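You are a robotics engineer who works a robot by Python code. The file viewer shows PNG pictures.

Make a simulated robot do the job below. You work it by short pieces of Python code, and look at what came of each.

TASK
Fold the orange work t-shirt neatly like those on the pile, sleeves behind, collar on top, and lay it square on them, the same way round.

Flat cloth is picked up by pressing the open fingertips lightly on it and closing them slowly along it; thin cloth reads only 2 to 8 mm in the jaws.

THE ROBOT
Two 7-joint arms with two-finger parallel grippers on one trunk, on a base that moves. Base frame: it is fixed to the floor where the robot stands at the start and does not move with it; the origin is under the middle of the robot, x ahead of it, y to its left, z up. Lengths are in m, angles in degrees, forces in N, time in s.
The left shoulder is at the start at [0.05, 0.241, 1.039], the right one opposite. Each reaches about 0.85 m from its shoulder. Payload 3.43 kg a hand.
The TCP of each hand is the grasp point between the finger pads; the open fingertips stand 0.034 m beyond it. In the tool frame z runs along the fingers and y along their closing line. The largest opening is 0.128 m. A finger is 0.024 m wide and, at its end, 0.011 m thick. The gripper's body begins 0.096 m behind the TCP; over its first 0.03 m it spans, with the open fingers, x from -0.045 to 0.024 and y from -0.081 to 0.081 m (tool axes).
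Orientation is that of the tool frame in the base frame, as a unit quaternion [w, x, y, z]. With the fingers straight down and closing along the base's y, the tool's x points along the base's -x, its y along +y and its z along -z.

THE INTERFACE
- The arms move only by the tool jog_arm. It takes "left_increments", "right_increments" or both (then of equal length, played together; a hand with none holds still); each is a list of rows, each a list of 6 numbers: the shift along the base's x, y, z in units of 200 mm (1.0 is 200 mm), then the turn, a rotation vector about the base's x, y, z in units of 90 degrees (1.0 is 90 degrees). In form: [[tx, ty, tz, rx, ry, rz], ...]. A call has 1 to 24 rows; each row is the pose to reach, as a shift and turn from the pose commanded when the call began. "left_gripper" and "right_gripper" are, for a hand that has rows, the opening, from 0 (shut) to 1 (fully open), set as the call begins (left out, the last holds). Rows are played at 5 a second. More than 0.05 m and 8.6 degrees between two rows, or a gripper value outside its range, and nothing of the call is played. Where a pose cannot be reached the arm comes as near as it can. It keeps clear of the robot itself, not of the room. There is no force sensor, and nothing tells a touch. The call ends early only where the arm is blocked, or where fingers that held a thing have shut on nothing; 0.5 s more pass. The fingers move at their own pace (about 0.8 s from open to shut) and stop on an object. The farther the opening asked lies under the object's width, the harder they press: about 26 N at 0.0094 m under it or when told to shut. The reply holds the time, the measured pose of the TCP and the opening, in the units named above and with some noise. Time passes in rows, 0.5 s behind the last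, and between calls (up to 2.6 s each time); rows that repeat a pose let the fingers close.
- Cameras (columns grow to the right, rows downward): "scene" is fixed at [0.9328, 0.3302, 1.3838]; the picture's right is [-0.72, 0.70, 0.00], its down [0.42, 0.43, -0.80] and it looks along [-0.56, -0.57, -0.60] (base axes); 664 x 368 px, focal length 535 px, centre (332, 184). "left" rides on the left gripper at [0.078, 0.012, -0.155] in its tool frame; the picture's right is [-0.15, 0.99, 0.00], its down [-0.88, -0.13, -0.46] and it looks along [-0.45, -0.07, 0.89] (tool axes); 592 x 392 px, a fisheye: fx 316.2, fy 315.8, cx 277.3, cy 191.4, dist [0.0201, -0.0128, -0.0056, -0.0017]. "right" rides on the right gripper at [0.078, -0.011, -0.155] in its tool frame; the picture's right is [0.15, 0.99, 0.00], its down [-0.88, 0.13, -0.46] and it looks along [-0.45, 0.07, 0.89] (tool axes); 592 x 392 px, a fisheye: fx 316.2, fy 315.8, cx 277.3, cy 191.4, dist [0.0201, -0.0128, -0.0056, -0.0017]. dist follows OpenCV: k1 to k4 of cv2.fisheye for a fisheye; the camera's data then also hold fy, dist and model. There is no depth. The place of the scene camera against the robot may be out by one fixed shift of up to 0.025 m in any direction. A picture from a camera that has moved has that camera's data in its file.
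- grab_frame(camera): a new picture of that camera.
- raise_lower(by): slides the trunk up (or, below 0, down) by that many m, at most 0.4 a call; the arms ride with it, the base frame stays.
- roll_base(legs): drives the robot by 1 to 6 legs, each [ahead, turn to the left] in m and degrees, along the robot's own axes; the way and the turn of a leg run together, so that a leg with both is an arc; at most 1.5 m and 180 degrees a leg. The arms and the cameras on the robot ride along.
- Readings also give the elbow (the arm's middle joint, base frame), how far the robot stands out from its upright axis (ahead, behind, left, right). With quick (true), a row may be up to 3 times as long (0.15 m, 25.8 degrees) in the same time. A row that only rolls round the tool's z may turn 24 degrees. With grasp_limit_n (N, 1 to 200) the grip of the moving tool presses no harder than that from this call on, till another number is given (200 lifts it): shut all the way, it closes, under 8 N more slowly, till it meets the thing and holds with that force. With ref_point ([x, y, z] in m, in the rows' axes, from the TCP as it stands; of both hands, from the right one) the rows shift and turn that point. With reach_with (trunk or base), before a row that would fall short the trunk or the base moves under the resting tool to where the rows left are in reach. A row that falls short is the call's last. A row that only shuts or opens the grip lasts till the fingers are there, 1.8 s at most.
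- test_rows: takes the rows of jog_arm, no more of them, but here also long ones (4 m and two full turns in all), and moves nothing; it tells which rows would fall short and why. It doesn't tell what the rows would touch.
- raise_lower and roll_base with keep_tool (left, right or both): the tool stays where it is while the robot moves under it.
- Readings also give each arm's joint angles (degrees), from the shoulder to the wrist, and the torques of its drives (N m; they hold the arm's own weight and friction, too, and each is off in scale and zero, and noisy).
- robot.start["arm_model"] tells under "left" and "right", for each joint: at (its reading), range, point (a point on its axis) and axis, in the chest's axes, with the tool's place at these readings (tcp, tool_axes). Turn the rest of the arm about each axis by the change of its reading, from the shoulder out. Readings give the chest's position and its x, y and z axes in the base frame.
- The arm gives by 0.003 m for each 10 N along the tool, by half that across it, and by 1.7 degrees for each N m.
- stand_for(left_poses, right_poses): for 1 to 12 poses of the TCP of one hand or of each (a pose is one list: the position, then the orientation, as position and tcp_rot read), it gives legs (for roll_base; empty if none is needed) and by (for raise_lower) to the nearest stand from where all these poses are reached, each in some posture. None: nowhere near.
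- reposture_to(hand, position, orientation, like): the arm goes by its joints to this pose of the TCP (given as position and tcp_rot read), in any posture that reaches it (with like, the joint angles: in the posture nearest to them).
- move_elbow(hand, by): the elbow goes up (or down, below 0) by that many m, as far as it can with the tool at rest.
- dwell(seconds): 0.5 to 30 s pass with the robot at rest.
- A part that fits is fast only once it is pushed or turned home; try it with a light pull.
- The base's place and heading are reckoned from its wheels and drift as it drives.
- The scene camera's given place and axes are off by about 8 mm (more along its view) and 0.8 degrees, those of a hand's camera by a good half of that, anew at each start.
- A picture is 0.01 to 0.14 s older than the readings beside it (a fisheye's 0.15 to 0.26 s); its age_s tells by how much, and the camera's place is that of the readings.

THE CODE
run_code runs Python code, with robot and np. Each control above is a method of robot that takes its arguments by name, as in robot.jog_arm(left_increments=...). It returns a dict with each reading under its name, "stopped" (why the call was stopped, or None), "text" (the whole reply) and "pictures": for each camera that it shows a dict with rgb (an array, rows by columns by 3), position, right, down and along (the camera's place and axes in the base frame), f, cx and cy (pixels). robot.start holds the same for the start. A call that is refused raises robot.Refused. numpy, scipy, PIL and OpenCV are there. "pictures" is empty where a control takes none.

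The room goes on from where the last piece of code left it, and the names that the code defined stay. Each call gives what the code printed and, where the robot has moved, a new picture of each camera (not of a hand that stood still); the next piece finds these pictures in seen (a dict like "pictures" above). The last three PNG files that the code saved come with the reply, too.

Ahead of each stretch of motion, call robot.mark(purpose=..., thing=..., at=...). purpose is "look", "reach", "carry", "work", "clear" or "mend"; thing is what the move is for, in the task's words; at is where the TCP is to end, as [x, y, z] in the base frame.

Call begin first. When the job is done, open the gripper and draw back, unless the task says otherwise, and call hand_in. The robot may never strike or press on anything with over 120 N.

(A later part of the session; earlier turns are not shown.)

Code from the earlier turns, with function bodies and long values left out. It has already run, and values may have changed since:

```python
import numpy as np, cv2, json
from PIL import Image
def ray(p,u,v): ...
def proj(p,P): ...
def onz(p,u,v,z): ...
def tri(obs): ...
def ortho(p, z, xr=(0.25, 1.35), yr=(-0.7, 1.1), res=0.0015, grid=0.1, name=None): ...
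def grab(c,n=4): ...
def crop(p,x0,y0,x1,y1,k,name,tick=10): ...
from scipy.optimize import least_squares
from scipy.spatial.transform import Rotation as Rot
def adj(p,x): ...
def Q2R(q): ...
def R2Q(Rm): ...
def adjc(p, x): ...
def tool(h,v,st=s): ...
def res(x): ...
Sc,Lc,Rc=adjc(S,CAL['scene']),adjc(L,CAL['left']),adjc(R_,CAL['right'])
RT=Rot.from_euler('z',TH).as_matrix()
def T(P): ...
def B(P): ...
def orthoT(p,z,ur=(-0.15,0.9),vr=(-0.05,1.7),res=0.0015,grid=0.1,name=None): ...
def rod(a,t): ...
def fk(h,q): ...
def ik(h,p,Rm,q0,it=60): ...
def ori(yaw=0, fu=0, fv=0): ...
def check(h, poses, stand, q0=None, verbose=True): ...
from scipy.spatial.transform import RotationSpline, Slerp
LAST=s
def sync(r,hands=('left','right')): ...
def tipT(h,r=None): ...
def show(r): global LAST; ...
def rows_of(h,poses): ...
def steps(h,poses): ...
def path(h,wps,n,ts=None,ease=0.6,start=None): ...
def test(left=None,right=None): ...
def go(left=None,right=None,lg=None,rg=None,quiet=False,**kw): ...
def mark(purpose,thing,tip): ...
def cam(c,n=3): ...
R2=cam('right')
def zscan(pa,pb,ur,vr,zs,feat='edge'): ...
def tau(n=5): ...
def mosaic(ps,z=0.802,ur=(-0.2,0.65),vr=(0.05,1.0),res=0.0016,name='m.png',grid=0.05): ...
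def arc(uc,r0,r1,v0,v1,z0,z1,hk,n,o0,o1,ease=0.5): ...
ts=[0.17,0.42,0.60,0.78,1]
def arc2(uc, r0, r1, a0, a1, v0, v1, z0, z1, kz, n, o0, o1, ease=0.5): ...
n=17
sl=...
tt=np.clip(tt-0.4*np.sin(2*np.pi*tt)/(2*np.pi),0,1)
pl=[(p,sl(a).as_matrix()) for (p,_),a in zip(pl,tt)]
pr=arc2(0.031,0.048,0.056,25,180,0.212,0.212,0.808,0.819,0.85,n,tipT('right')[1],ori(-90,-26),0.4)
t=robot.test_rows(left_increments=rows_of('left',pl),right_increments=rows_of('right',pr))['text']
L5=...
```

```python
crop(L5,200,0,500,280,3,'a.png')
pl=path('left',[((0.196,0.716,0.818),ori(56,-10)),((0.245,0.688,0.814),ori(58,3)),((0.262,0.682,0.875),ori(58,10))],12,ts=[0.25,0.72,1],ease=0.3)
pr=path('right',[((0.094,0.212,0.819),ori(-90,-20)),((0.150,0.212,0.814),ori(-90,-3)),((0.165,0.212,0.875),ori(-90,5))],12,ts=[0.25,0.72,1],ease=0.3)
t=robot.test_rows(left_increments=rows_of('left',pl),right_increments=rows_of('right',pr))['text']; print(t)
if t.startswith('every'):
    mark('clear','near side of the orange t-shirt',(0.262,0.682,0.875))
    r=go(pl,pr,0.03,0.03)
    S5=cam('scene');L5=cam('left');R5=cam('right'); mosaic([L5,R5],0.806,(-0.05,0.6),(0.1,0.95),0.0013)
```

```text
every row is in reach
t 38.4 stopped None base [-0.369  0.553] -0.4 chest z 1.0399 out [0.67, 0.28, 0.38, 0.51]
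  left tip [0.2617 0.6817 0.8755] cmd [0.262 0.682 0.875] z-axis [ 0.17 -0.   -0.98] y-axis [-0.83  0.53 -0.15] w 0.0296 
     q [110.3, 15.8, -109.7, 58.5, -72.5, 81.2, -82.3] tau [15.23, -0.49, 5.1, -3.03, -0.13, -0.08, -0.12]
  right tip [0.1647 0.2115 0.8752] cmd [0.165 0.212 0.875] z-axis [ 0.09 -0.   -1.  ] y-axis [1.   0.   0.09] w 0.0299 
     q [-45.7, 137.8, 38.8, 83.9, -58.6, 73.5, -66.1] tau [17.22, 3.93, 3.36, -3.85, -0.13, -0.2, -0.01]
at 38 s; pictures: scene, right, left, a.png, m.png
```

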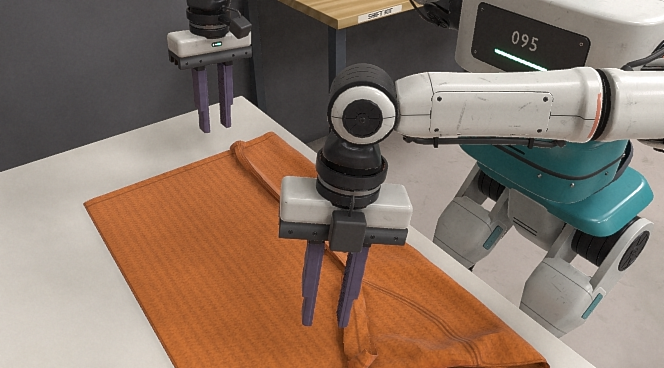

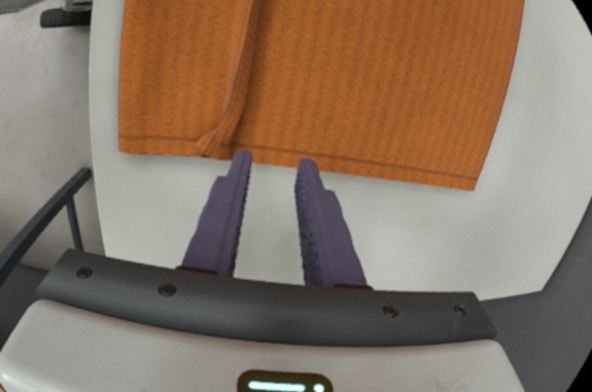

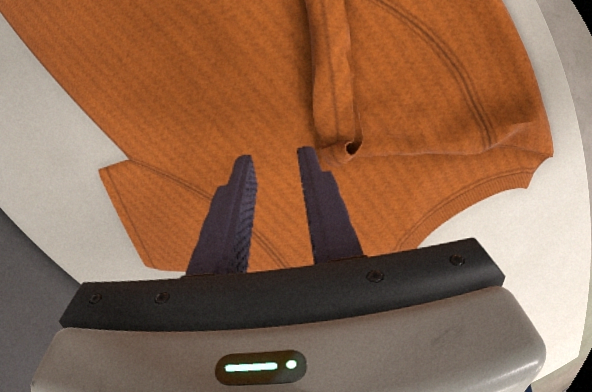

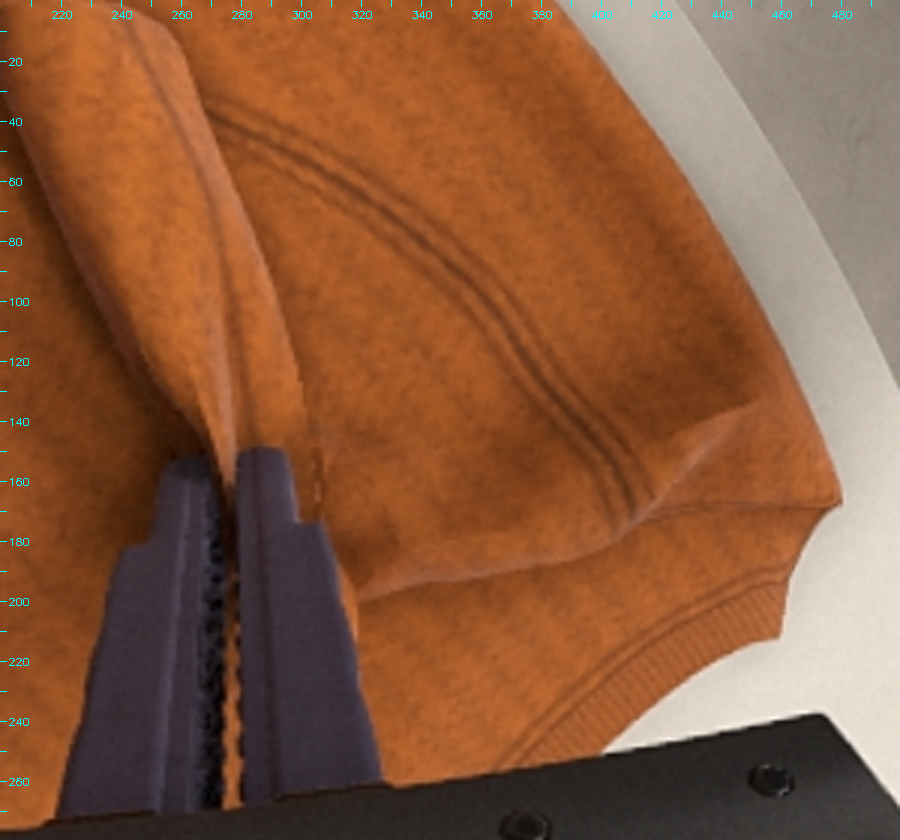

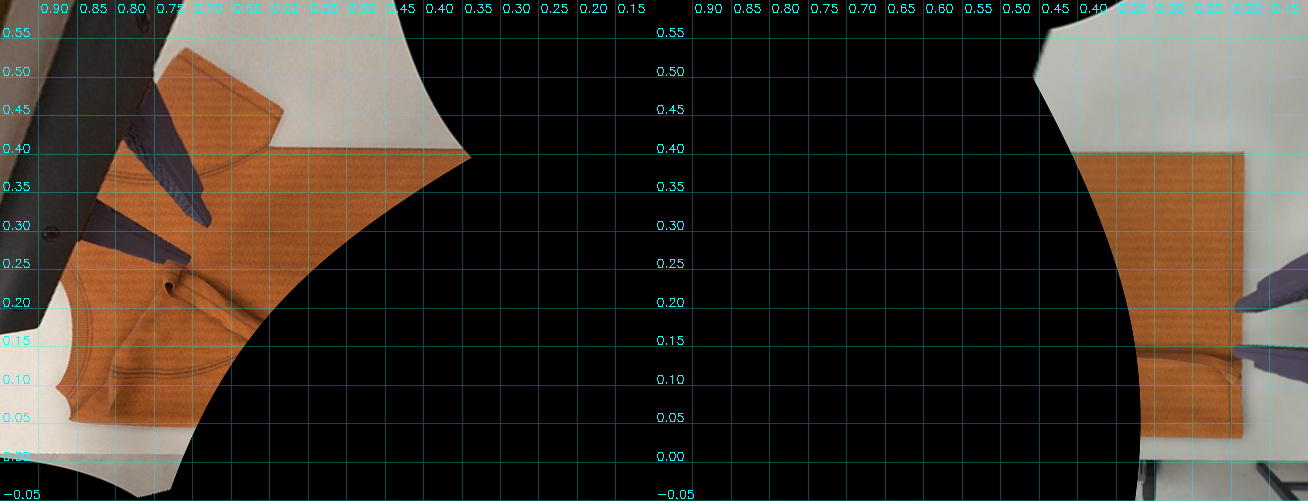

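```python
crop(L5,270,0,560,230,4,'a.png');crop(S5,200,110,560,368,3,'b.png');crop(R5,100,0,300,180,5,'c.png')
print(T(tri([(L5,351,147),(S5,376,356)])[0]),T(tri([(R5,203,150),(S5,233,150)])[0]))
```

```text
[0.22084141 0.72614426 0.8217    ] [0.11388893 0.18356408 0.7892    ]
at 38 s; pictures: a.png, b.png, c.png
```

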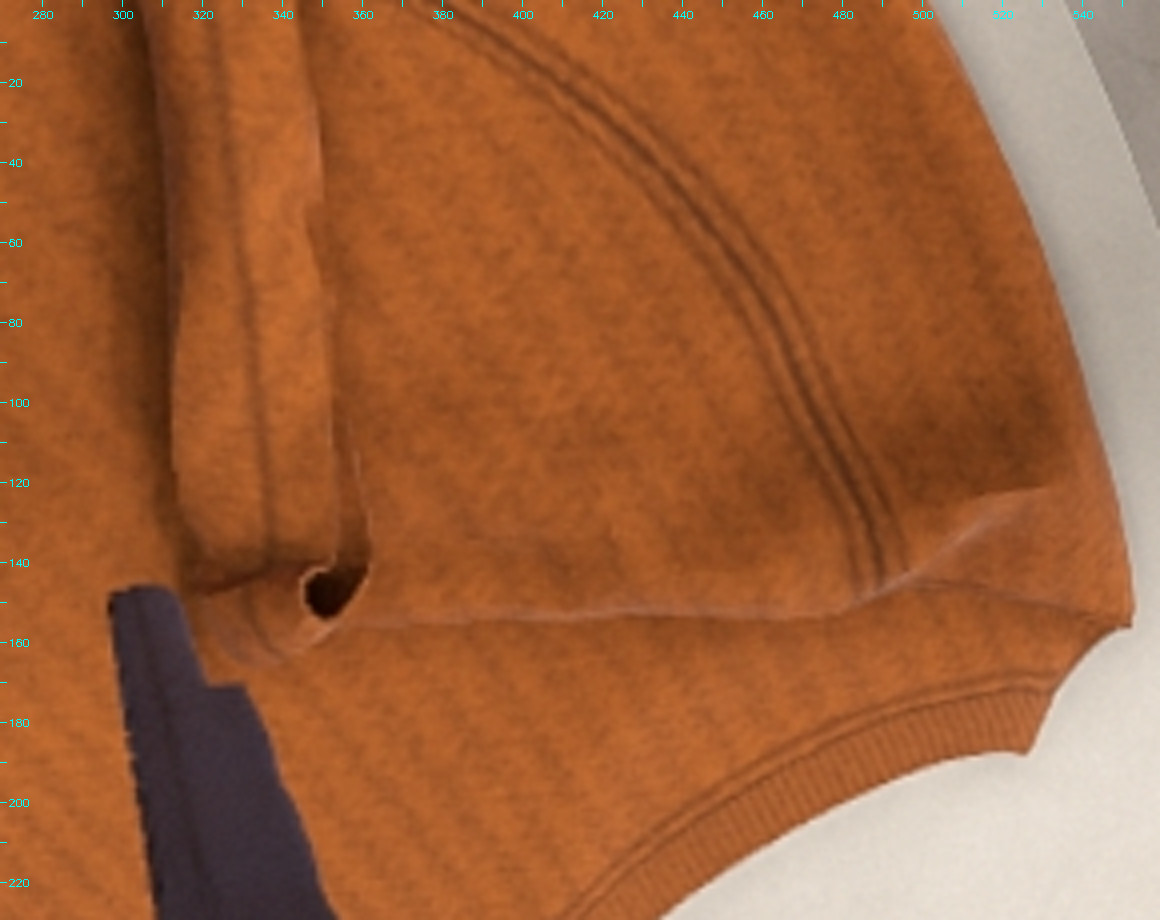

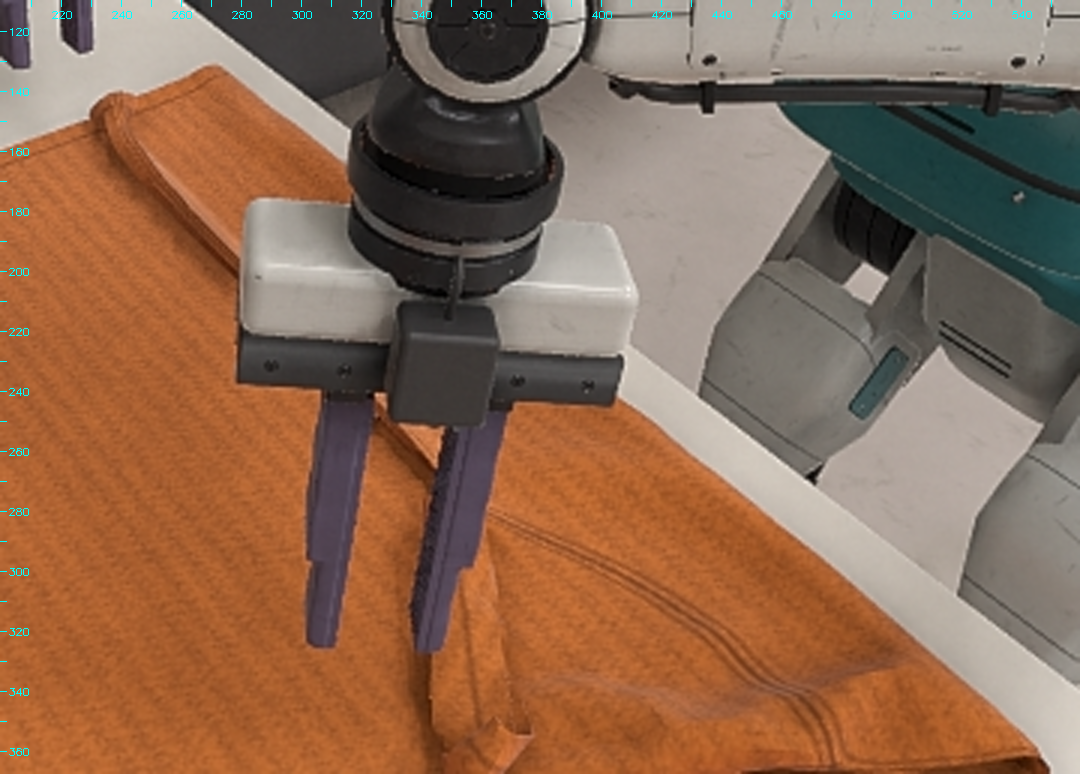

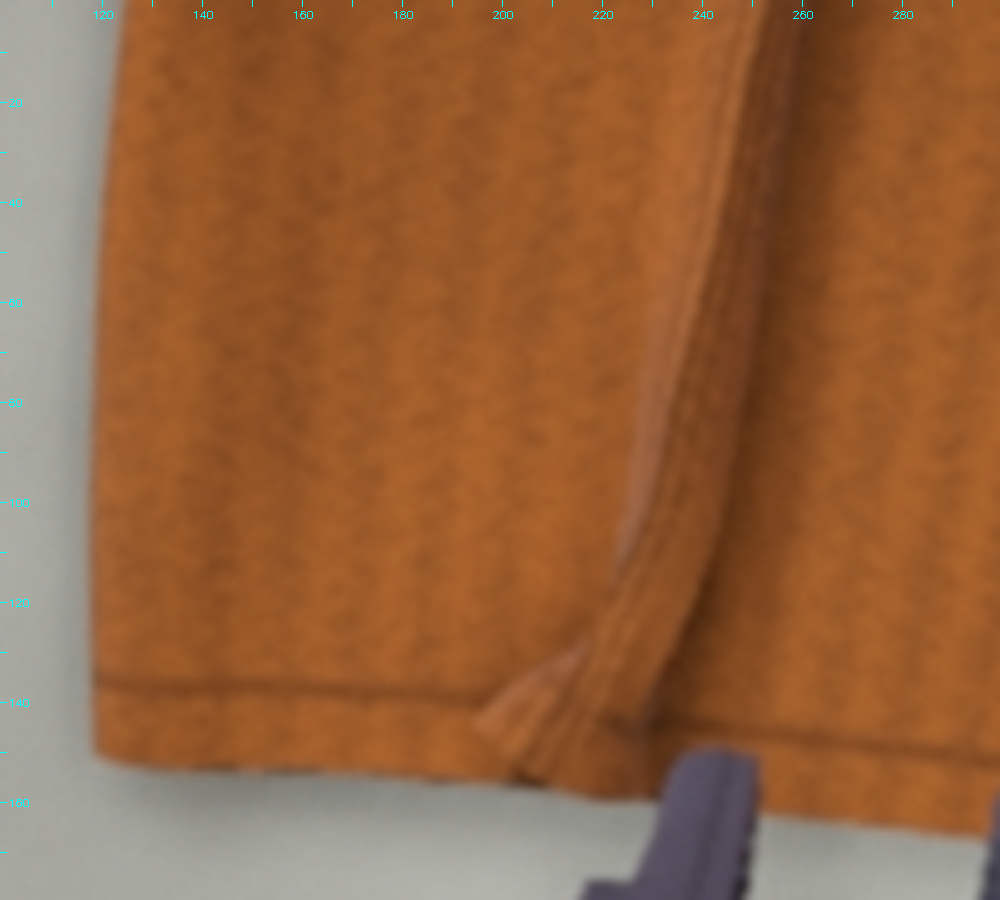

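```python
ts=[0.24,0.40,0.82,1]
pl=path('left',[((0.165,0.692,0.852),ori(58,0)),((0.156,0.697,0.8115),ori(58,0)),((0.243,0.645,0.8095),ori(58,0)),((0.275,0.655,0.87),ori(58,10))],22,ts=ts,ease=0.2)
pr=path('right',[((0.075,0.212,0.85),ori(-90,0)),((0.062,0.210,0.8105),ori(-90,0)),((0.150,0.210,0.8075),ori(-90,0)),((0.172,0.212,0.87),ori(-90,5))],22,ts=ts,ease=0.2)
t=robot.test_rows(left_increments=rows_of('left',pl),right_increments=rows_of('right',pr))['text']; print(t,steps('left',pl))
if t.startswith('every'):
    mark('work','smooth the cuff and side edge of the orange t-shirt',(0.243,0.645,0.81))
    r=go(pl,pr)
    S5=cam('scene');L5=cam('left');R5=cam('right'); crop(S5,200,110,560,368,3,'b.png')
```

```text
every row is in reach (np.float64(0.0209), np.float64(2.3))
t 43.3 stopped None base [-0.369  0.553] -0.4 chest z 1.0393 out [0.69, 0.28, 0.35, 0.51]
  left tip [0.2749 0.6552 0.8703] cmd [0.275 0.655 0.87 ] z-axis [ 0.17 -0.   -0.98] y-axis [-0.83  0.53 -0.15] w 0.0296 
     q [108.3, 9.6, -109.3, 50.2, -72.0, 81.7, -84.1] tau [16.21, 0.39, 4.53, -2.16, -0.16, -0.24, -0.03]
  right tip [0.1722 0.2118 0.8702] cmd [0.172 0.212 0.87 ] z-axis [ 0.08  0.   -1.  ] y-axis [ 1.   -0.    0.08] w 0.0299 
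     q [-47.2, 139.1, 38.9, 81.5, -57.6, 73.3, -67.5] tau [16.59, 4.65, 3.37, -4.35, 0.02, -0.11, -0.08]
at 43 s; pictures: scene, right, left, b.png
```

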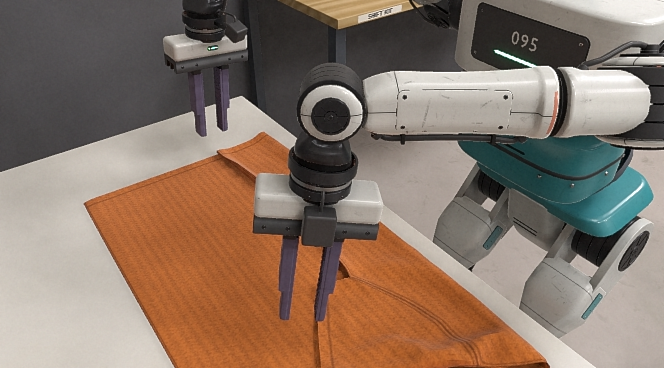

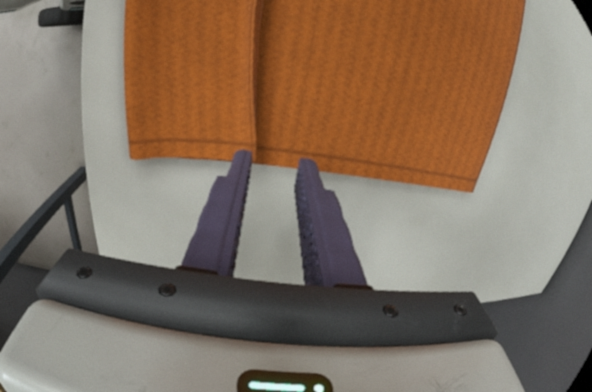

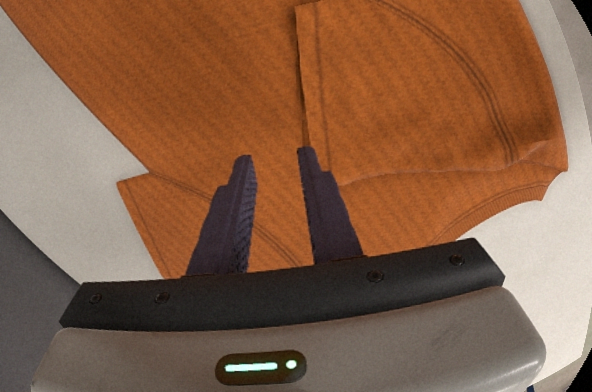

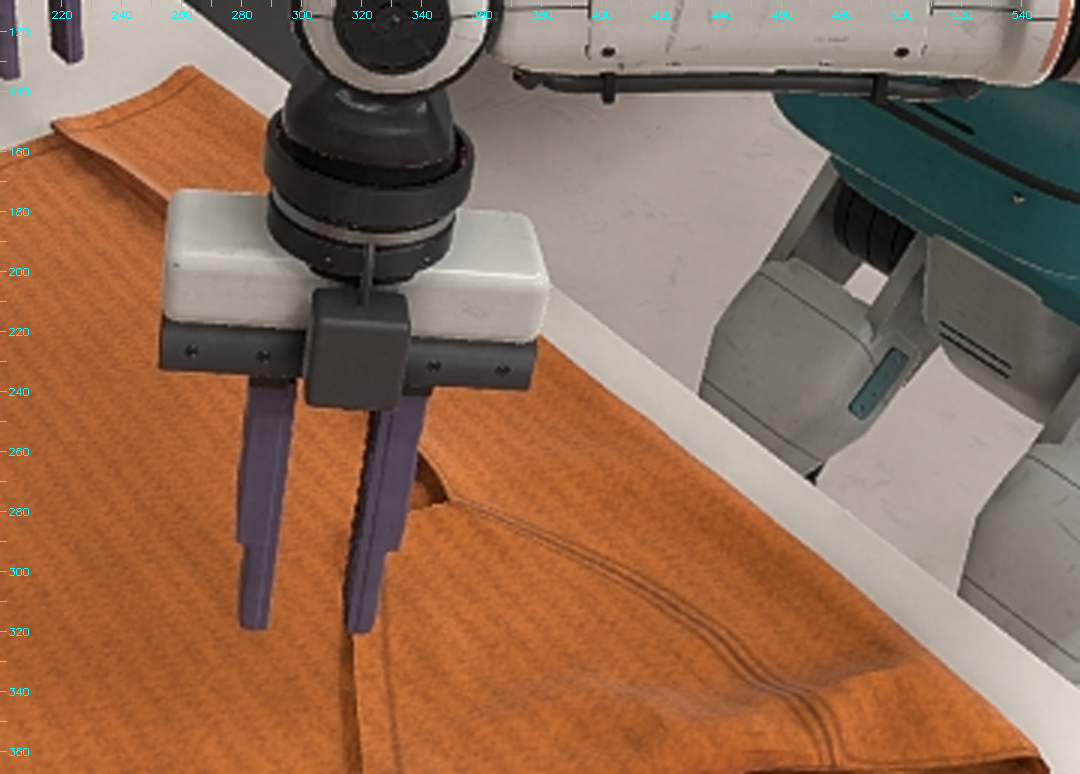

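```python
def sym(a,b):
    o,d1=ray(Sc,*a);_,d2=ray(Sc,*b)
    f=lambda t:[(o+t[0]*d1-o-t[1]*d2)[0],(o+t[0]*d1-o-t[1]*d2)[2],(o+t[0]*d1+o+t[1]*d2)[1]-0.0]
    t=least_squares(f,[1,1]).x; return (o+t[0]*d1).round(3),(o+t[1]*d2).round(3)
print('led',sym((510,51),(569,69.5)),'slot',sym((501,134),(543,151.5)),'bolts',sym((481.5,138),(559.5,172.5)))
for z in (0.8,0.83,0.86): print('corner bolts',onz(Sc,592.5,180,z).round(3),onz(Sc,621,164.5,z).round(3))
mosaic([L5,R5],0.803,(-0.05,0.6),(0.1,0.95),0.0013)
for st in [(-0.205,0.539,-10,1.039),(-0.195,0.545,-6,1.039)]:
    print(st)
    check('left',[((0.465,0.72,0.87),ori(58,10)),((0.465,0.72,0.80),ori(58)),((0.45,0.73,0.80),ori(58)),((0.15,0.72,0.815),ori(122,35))],st,np.radians(LAST['left_joint angles']))
    qr=check('right',[((0.372,0.212,0.89),ori(-90,8)),((0.372,0.212,0.80),ori(-90)),((0.27,0.212,0.82),ori(-90,50))],st,np.radians([105,15,-110,50,-65,85,-65]))
```

```text
led (array([ 0.153, -0.05 ,  1.021]), array([0.152, 0.05 , 1.022])) slot (array([ 0.14 , -0.041,  0.861]), array([0.14 , 0.041, 0.862])) bolts (array([ 0.14 , -0.078,  0.836]), array([0.139, 0.078, 0.836]))
corner bolts [0.065 0.112 0.8  ] [-0.019  0.127  0.8  ]
corner bolts [0.11  0.124 0.83 ] [0.03  0.139 0.83 ]
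corner bolts [0.156 0.136 0.86 ] [0.08 0.15 0.86]
(-0.205, 0.539, -10, 1.039)
l [0.465 0.72  0.87 ] err 0.000 0.0 [ 107.   35. -102.   62.  -83.   86.  -86.] elb [0.31 0.4  0.07] wr [0.58 0.29 0.1 ]
l [0.465 0.72  0.8  ] err 0.000 0.0 [  97.   26. -100.   43.  -81.   89.  -96.] elb [0.34 0.36 0.03] wr [0.63 0.29 0.03]
l [0.45 0.73 0.8 ] err 0.000 0.0 [  98.   31. -100.   52.  -81.   89.  -92.] elb [0.32 0.39 0.03] wr [0.61 0.3  0.03]
l [0.15  0.72  0.815] err 0.155 27.9 [ 101.   78. -102.  143. -125.   95.   44.] elb [0.13 0.54 0.01] wr [ 0.28  0.28 -0.  ]
r [0.372 0.212 0.89 ] err 0.000 0.0 [ 109.   27. -103.   59.  -77.   88.  -69.] elb [ 0.32 -0.36  0.09] wr [ 0.59 -0.23  0.12]
r [0.372 0.212 0.8  ] err 0.000 0.0 [  97.   21. -101.   47.  -79.   89.  -75.] elb [ 0.35 -0.33  0.03] wr [ 0.62 -0.22  0.03]
r [0.27  0.212 0.82 ] err 0.000 0.0 [  84.   72.  -94.  134. -144.   58.  -22.] elb [ 0.16 -0.53 -0.01] wr [ 0.32 -0.28 -0.05]
(-0.195, 0.545, -6, 1.039)
l [0.465 0.72  0.87 ] err 0.000 0.0 [ 106.   28. -102.   59.  -82.   85.  -86.] elb [0.32 0.37 0.07] wr [0.59 0.24 0.1 ]
l [0.465 0.72  0.8  ] err 0.000 0.0 [  96.   19. -100.   39.  -80.   90.  -97.] elb [0.35 0.32 0.03] wr [0.64 0.24 0.03]
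l [0.45 0.73 0.8 ] err 0.000 0.0 [  97.   24. -100.   48.  -81.   89.  -93.] elb [0.34 0.35 0.03] wr [0.62 0.25 0.03]
l [0.15  0.72  0.815] err 0.135 24.4 [ 104.   65. -104.  143. -123.   95.   50.] elb [0.2  0.51 0.03] wr [0.28 0.23 0.  ]
r [0.372 0.212 0.89 ] err 0.000 0.0 [ 110.   37. -103.   69.  -78.   88.  -65.] elb [ 0.29 -0.41  0.09] wr [ 0.56 -0.28  0.12]
r [0.372 0.212 0.8  ] err 0.000 0.0 [  99.   32. -102.   59.  -80.   88.  -70.] elb [ 0.32 -0.39  0.04] wr [ 0.6  -0.27  0.03]
r [0.27  0.212 0.82 ] err 0.000 0.0 [  83.   82.  -94.  138. -144.   57.  -22.] elb [ 0.11 -0.54 -0.01] wr [ 0.29 -0.3  -0.05]
at 43 s; pictures: m.png
```

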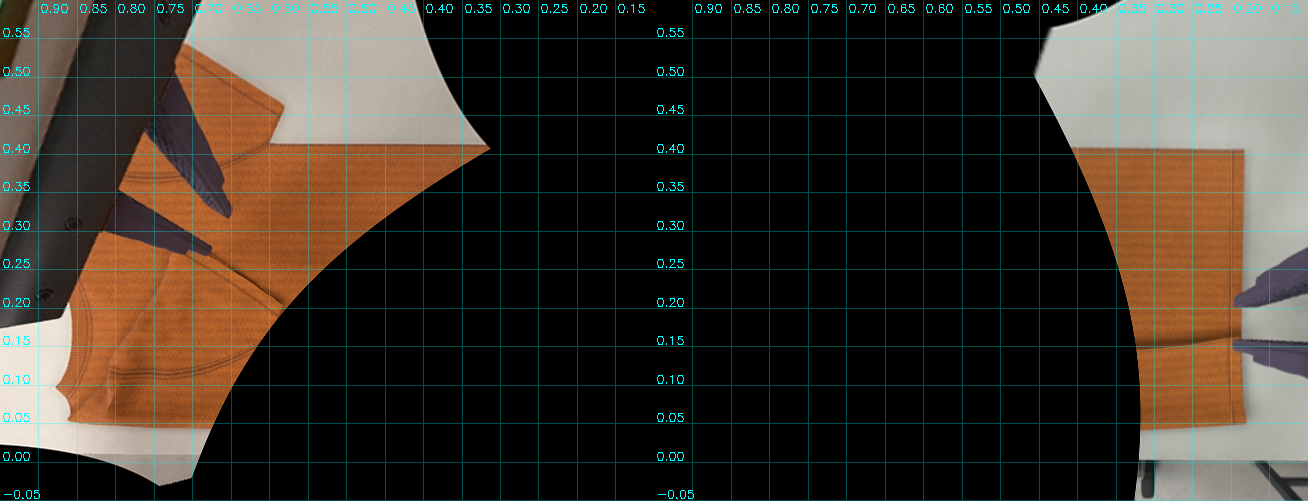

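```python
print('stretcher',T(onz(R2,100,250,0.18)).round(2),T(onz(R2,117,146,0.0)).round(2))
mark('reach','far sleeve and hem corner of the orange t-shirt',(0.465,0.72,0.80))
r=robot.roll_base(legs=[[0.175,-7.5]]); sync(r); show(r)
```

```text
stretcher [-0.42 -0.67  0.18] [-0.43 -0.24  0.  ]
t 45.0 stopped None base [-0.191  0.538] -8.0 chest z 1.0394 out [0.69, 0.28, 0.35, 0.51]
  left tip [0.4553 0.5531 0.8699] cmd [0.4553 0.5531 0.8699] z-axis [ 0.17 -0.02 -0.99] y-axis [-0.75  0.64 -0.15] w 0.0296 
     q [108.2, 9.5, -109.3, 50.1, -72.0, 81.7, -84.1] tau [15.69, 0.38, 4.53, -2.64, -0.15, -0.14, -0.08]
  right tip [0.2924 0.1283 0.8697] cmd [0.2924 0.1283 0.8697] z-axis [ 0.08 -0.01 -1.  ] y-axis [ 0.99 -0.13  0.09] w 0.0299 
     q [-47.0, 138.9, 38.7, 81.9, -57.8, 73.0, -67.3] tau [17.16, 3.71, 3.36, -4.26, -0.04, -0.12, -0.06]
at 45 s; pictures: scene, right, left
```

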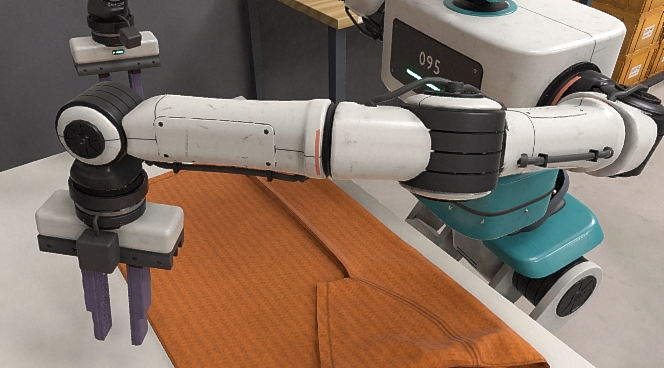

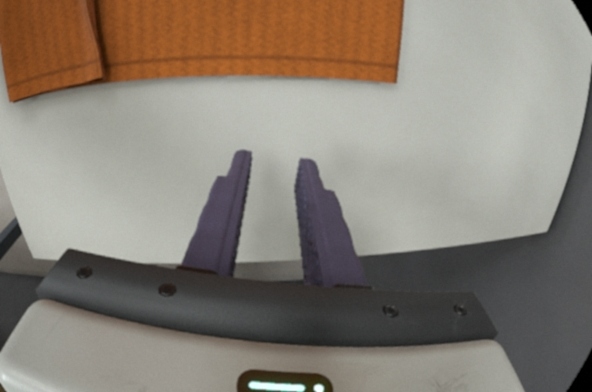

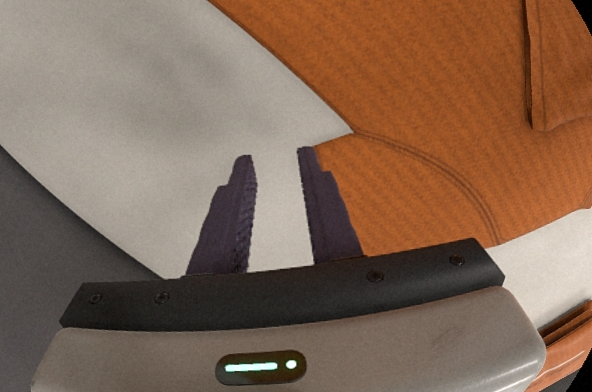

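```python
S6=cam('scene');L6=cam('left');R6=cam('right'); mosaic([L6,R6],0.803,(-0.05,0.8),(0.0,0.95),0.0015)
pr=path('right',[((0.372,0.212,0.85),ori(-90)),((0.372,0.212,0.799),ori(-90))],8)
test(None,pr)
print('far hem corner',T(onz(R6,396.5,83,0.802)).round(4),'table far corner',T(onz(R6,548,232,0.80)).round(3),'armpit',T(onz(L6,353,132,0.802)).round(4))
```

```text
right steps (np.float64(0.0422), np.float64(3.5))
right hand would fall short: row 3, 4, 5, 6, 7, 8 (row 3: joint 1, 2 at its end (1 is at the shoulder); short by 0.013 m and 1.0 degrees; another posture of the arm reaches the last pose; with reach_with the robot looks for a place from which the rows are in reach)
far hem corner [0.4029 0.1788 0.802 ] table far corner [ 0.729 -0.013  0.8  ] armpit [0.4173 0.5951 0.802 ]
at 45 s; pictures: scene, m.png
```

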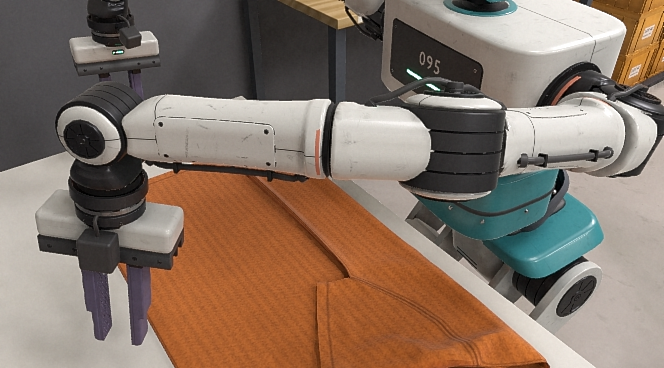

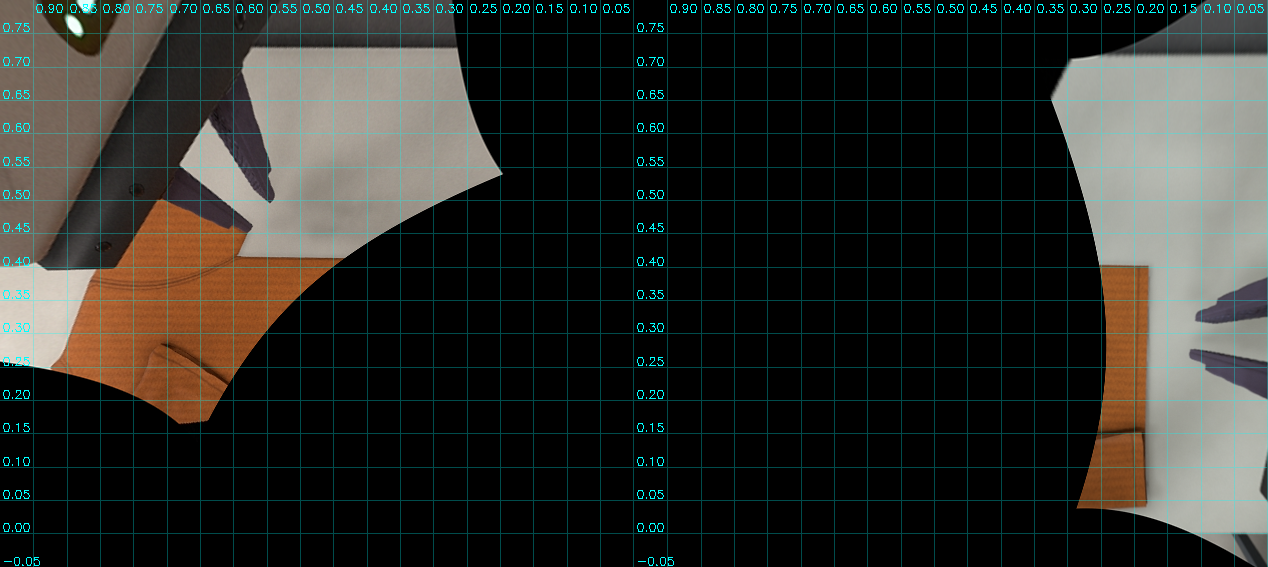

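```python
tip=np.array([0.367,0.203,0.885]); Rm=ori(-90,4); Rb=RT@Rm
qt=check('right',[(tip,Rm)],(-0.191,0.538,-8,1.039),np.radians([108,30,-103,60,-77,88,-69]))
mark('reach','far hem corner of the orange t-shirt',(0.367,0.203,0.80))
try:
    r=robot.reposture_to(hand='right',position=[float(a) for a in B(tip)-0.034*Rb[:,2]],orientation=R2Q(Rb),like=[float(a) for a in np.degrees(qt)])
    sync(r,['right']); show(r)
except robot.Refused as e: print('refused',e)
```

```text
r [0.367 0.203 0.885] err 0.000 0.0 [ 109.   32. -103.   62.  -76.   91.  -69.] elb [ 0.31 -0.39  0.08] wr [ 0.58 -0.26  0.12]
t 50.7 stopped None base [-0.191  0.538] -8.0 chest z 1.0394 out [0.69, 0.28, 0.35, 0.45]
  left tip [0.4558 0.553  0.87  ] cmd [0.4553 0.5531 0.8699] z-axis [ 0.17 -0.02 -0.99] y-axis [-0.75  0.64 -0.15] w 0.0296 
     q [108.0, 9.6, -108.8, 50.1, -72.5, 81.9, -84.1] tau [15.75, 1.21, 4.55, -2.62, -0.16, -0.08, -0.07]
  right tip [0.3674 0.203  0.8848] cmd [0.3674 0.203  0.8848] z-axis [ 0.07  0.   -1.  ] y-axis [1.   0.   0.07] w 0.0299 
     q [107.8, 30.9, -101.6, 60.5, -76.8, 91.7, -69.4] tau [20.62, -0.62, 3.65, -1.3, -0.11, -0.21, -0.02]
at 51 s; pictures: scene, right
```

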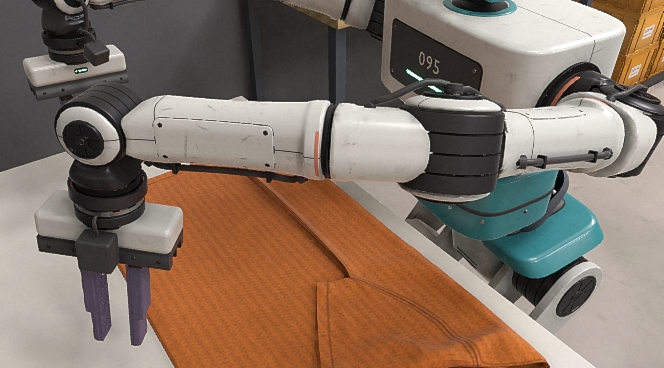

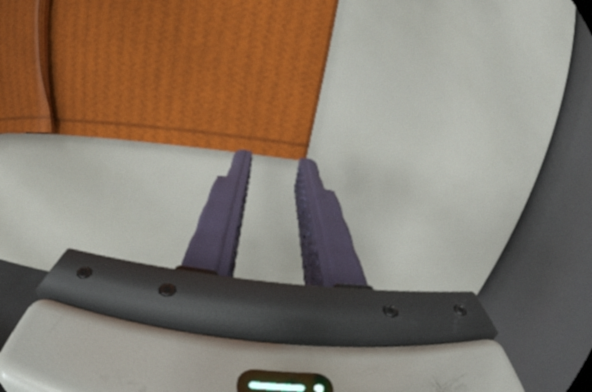

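```python
lean=13; oL=ori(58,lean*0.529,lean*0.848)
pl=path('left',[((0.487,0.675,0.855),ori(56,9,8)),((0.496,0.703,0.820),oL)],10,ts=[0.62,1])
pr=path('right',[((0.373,0.203,0.818),ori(-90))],10)
t=robot.test_rows(left_increments=rows_of('left',pl),right_increments=rows_of('right',pr))['text']; print(t,steps('left',pl))
if t.startswith('every'):
    mark('reach','far sleeve and hem corner of the orange t-shirt',(0.496,0.703,0.80))
    r=go(pl,pr,0.045,0.045)
    L6=cam('left');R6=cam('right')
    Image.fromarray(np.concatenate([orthoT(L6,0.802,(0.25,0.62),(0.5,0.9),0.0007,0.05),orthoT(R6,0.802,(0.25,0.62),(0.1,0.4),0.0007,0.05)],1)).save('m.png')
```

```text
every row is in reach (np.float64(0.0282), np.float64(2.7))
t 53.1 stopped None base [-0.191  0.538] -8.0 chest z 1.0394 out [0.72, 0.28, 0.36, 0.43]
  left tip [0.4967 0.7028 0.8201] cmd [0.496 0.703 0.82 ] z-axis [ 0.12  0.19 -0.98] y-axis [-0.85  0.53  0.  ] w 0.0456 
     q [102.0, 13.4, -114.8, 37.8, -78.4, 85.8, -92.0] tau [16.12, -0.74, 3.3, -2.59, -0.28, 0.07, -0.07]
  right tip [0.3732 0.2033 0.8186] cmd [0.373 0.203 0.818] z-axis [-0. -0. -1.] y-axis [ 1.  0. -0.] w 0.0449 
     q [100.7, 26.9, -102.9, 53.9, -77.8, 89.5, -72.3] tau [21.26, -0.26, 2.87, -2.04, -0.12, 0.09, -0.11]
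at 53 s; pictures: scene, right, left, m.png
```

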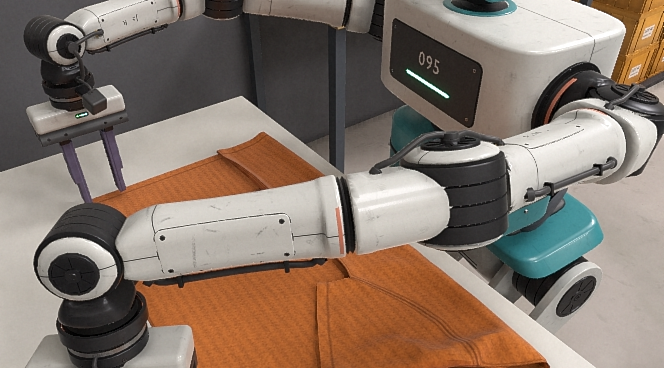

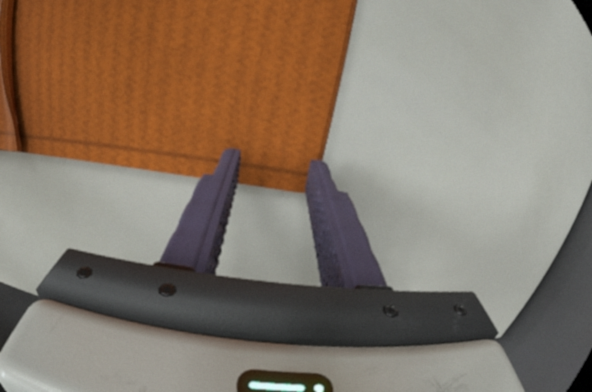

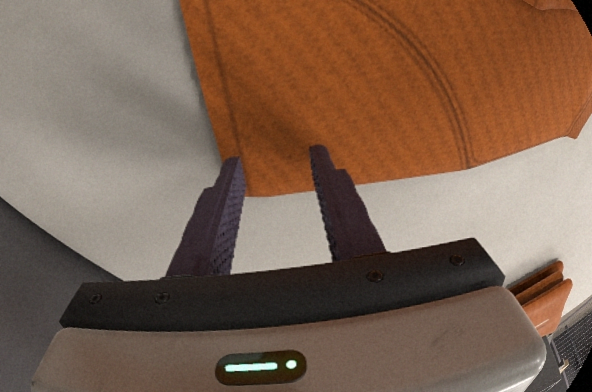

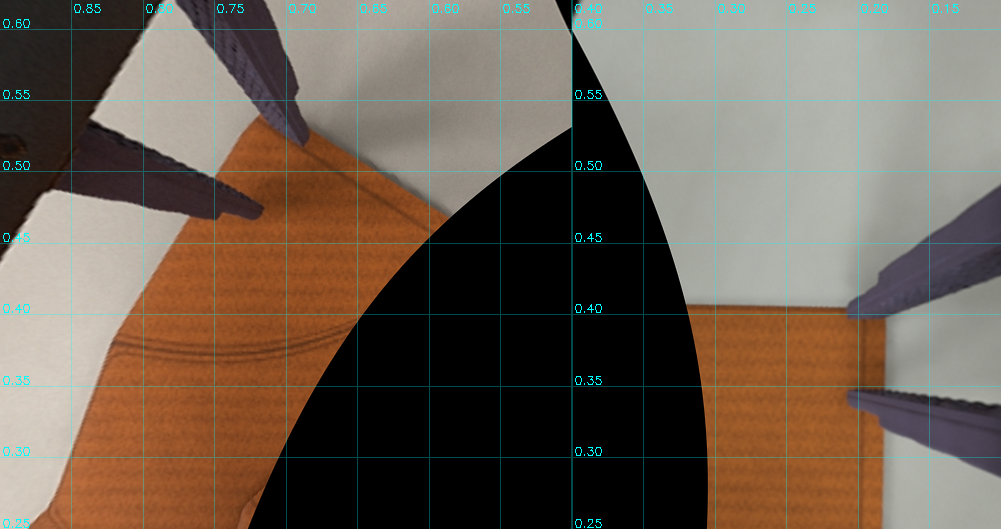

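```python
pl=path('left',[((0.4995,0.709,0.8022),oL)],3); pr=path('right',[((0.374,0.204,0.7993),ori(-90))],3)
r=go(pl,pr)
dl=tipT('left',r)[0][2]-0.8022; dr=tipT('right',r)[0][2]-0.7993; print(dl,dr)
if dl>0.0012 and dr>0.0012:
    r=go([pl[-1]]*6,[pr[-1]]*6,0,0)
    S6=cam('scene');L6=cam('left');R6=cam('right')
    mosaic([L6,R6,S6],0.803,(-0.05,0.6),(0.1,0.95),0.0018)
```

```text
t 53.9 stopped None base [-0.191  0.538] -8.0 chest z 1.0396 out [0.72, 0.28, 0.37, 0.43]
  left tip [0.4997 0.708  0.8048] cmd [0.4995 0.709  0.8022] z-axis [ 0.12  0.19 -0.97] y-axis [-0.85  0.53 -0.  ] w 0.0456 
     q [100.3, 13.7, -114.9, 37.3, -78.9, 84.2, -92.4] tau [14.17, -0.19, 2.76, -1.53, -0.25, -0.06, -0.06]
  right tip [0.3741 0.2039 0.8012] cmd [0.374  0.204  0.7993] z-axis [-0.   -0.01 -1.  ] y-axis [ 1.  0. -0.] w 0.0449 
     q [99.0, 26.7, -103.2, 54.0, -78.5, 87.8, -72.1] tau [20.08, -0.49, 2.9, -0.93, 0.08, -0.01, -0.06]
0.002564371329659698 0.001900884341355824
t 57.5 stopped None base [-0.191  0.538] -8.0 chest z 1.0394 out [0.72, 0.28, 0.37, 0.43]
  left tip [0.4999 0.7094 0.8049] cmd [0.4995 0.709  0.8022] z-axis [ 0.13  0.19 -0.97] y-axis [-0.85  0.53 -0.01] w 0.0048 
     q [100.6, 14.4, -115.0, 38.6, -79.3, 83.7, -91.7] tau [13.74, -0.09, 2.29, -1.81, -0.19, 0.03, -0.1]
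  right tip [0.3739 0.204  0.8012] cmd [0.374  0.204  0.7993] z-axis [ 0. -0. -1.] y-axis [1. 0. 0.] w 0.0041 
     q [99.0, 27.1, -103.0, 54.5, -78.5, 87.5, -71.9] tau [19.27, -0.24, 2.63, -1.33, -0.18, -0.16, -0.07]
at 58 s; pictures: scene, right, left, m.png
```

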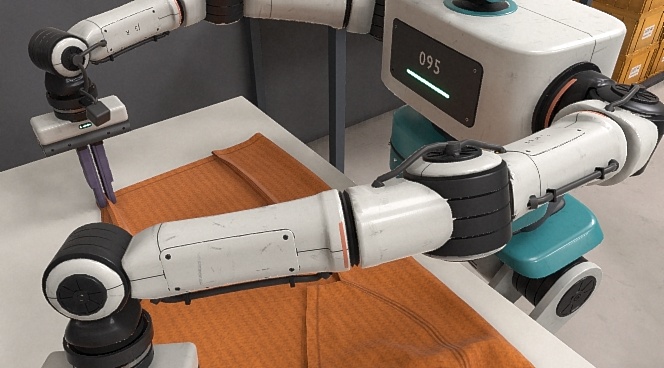

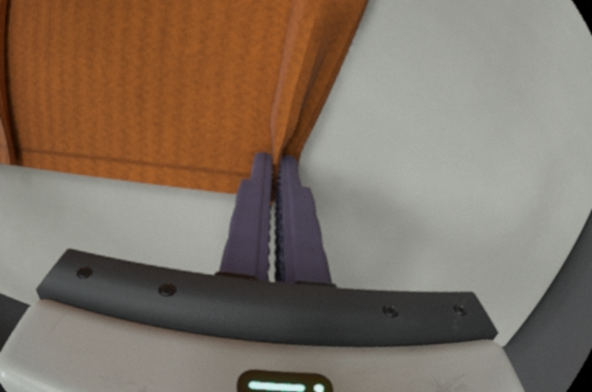

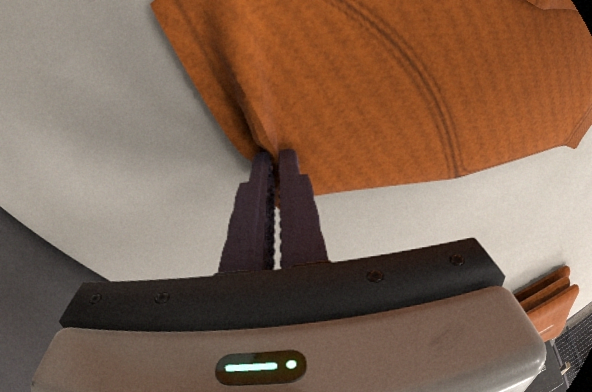

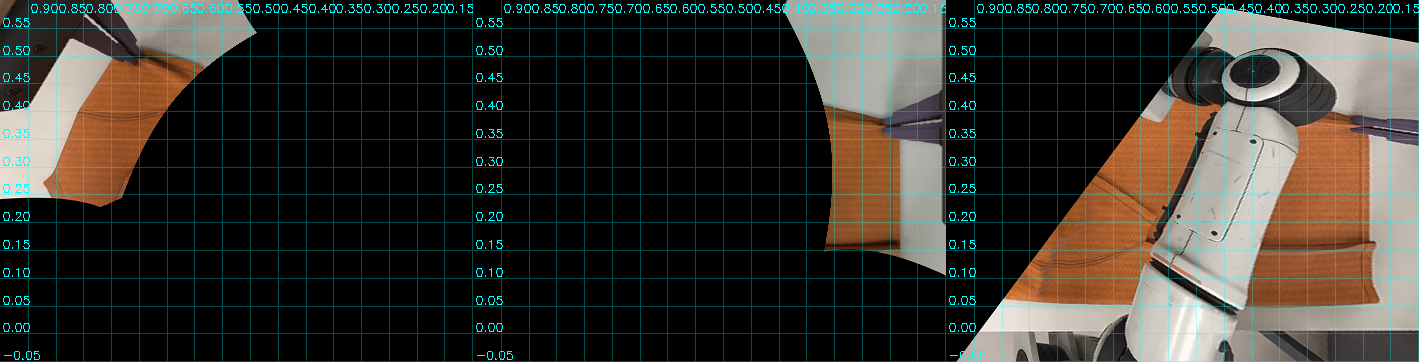

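```python
n=19
tt=np.arange(1,n+1)/n; tt=np.clip(tt-0.45*np.sin(2*np.pi*tt)/(2*np.pi),0,1)
pl=arc2(0.340,0.1595,0.155,180,0,0.709,0.714,0.8045,0.824,0.80,n,np.eye(3),np.eye(3),0.45)
sl=Slerp([0,0.27,0.5,0.76,1],Rot.from_matrix(np.array([oL,ori(72,12,24),ori(90,12,29),ori(109,10,23),ori(122,6,14)])))
pl=[(p,sl(a).as_matrix()) for (p,_),a in zip(pl,tt)]
pr=arc2(0.331,0.043,0.053,180,0,0.204,0.205,0.8015,0.819,0.82,n,ori(-90),ori(-90,42),0.45)
print(steps('left',pl),steps('right',pr),pl[-1][0],pr[-1][0])
t=robot.test_rows(left_increments=rows_of('left',pl),right_increments=rows_of('right',pr))['text']; print(t)
if t.startswith('every'):
    mark('work','fold the far side of the orange t-shirt',(0.185,0.714,0.824))
    r=go(pl,pr)
    S7=cam('scene');L7=cam('left');R7=cam('right'); mosaic([L7,R7,S7],0.806,(-0.05,0.45),(0.1,0.95),0.0018)
```

```text
(np.float64(0.0373), np.float64(5.9)) (np.float64(0.0133), np.float64(3.2)) [0.185 0.714 0.824] [0.278 0.205 0.819]
every row is in reach
t 61.7 stopped None base [-0.191  0.538] -8.0 chest z 1.0402 out [0.53, 0.28, 0.5, 0.6]
  left tip [0.1851 0.7132 0.8239] cmd [0.185 0.714 0.824] z-axis [ 0.11  0.24 -0.96] y-axis [-0.84 -0.5  -0.22] w 0.0044 
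     q [130.4, 39.3, -124.2, 129.3, -76.5, 80.8, 28.3] tau [9.12, -2.38, 4.48, -2.01, -0.24, 0.26, -0.06]
  right tip [0.2782 0.2051 0.8193] cmd [0.278 0.205 0.819] z-axis [ 0.67 -0.   -0.74] y-axis [ 0.74 -0.01  0.67] w 0.0041 
     q [102.5, 72.0, -108.2, 130.8, -128.2, 58.9, -26.7] tau [11.65, -1.52, 4.14, -0.13, -0.47, -0.3, -0.09]
at 63 s; pictures: scene, right, left, m.png
```

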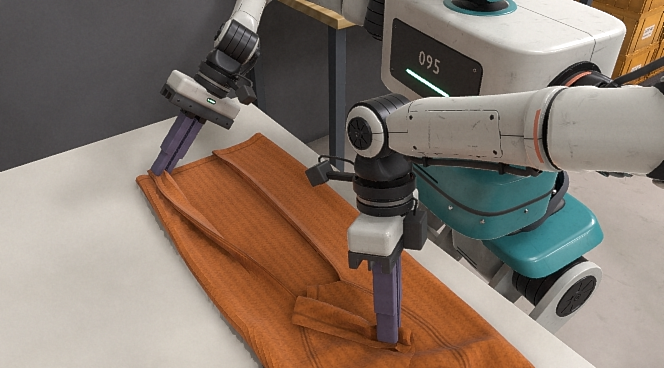

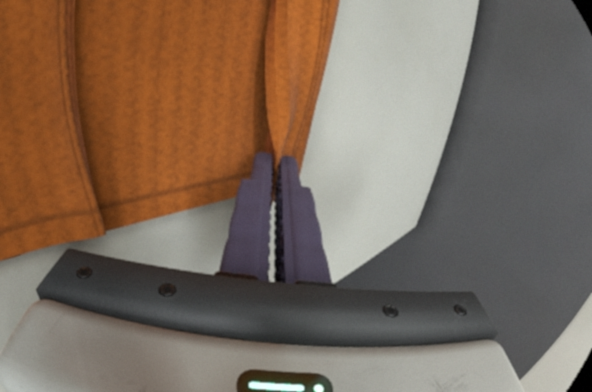

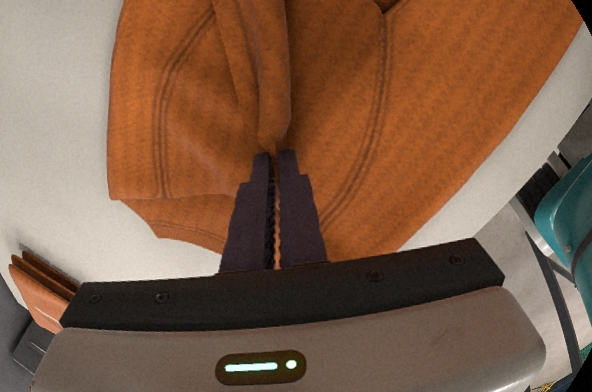

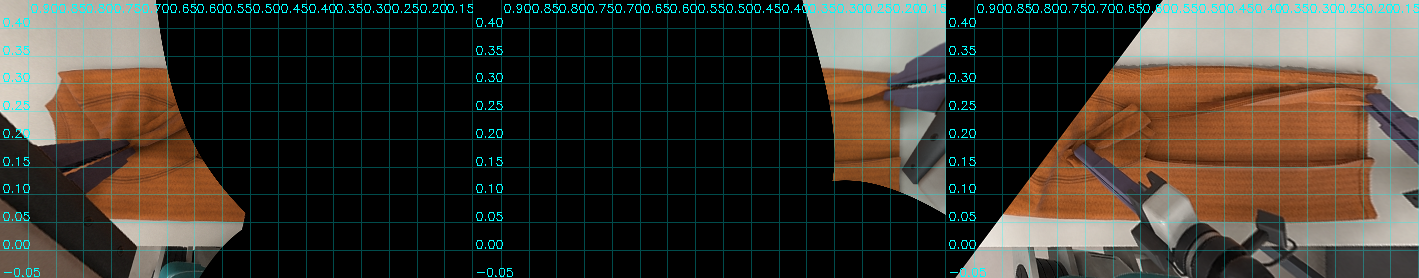

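```python
orthoT(S7,0.808,(-0.02,0.42),(0.12,0.92),0.0007,0.05,'a.png'); crop(S7,120,120,480,368,3,'b.png'); orthoT(L7,0.808,(-0.02,0.42),(0.5,0.95),0.0006,0.05,'c.png')
```

```text
at 63 s; pictures: a.png, b.png, c.png
```

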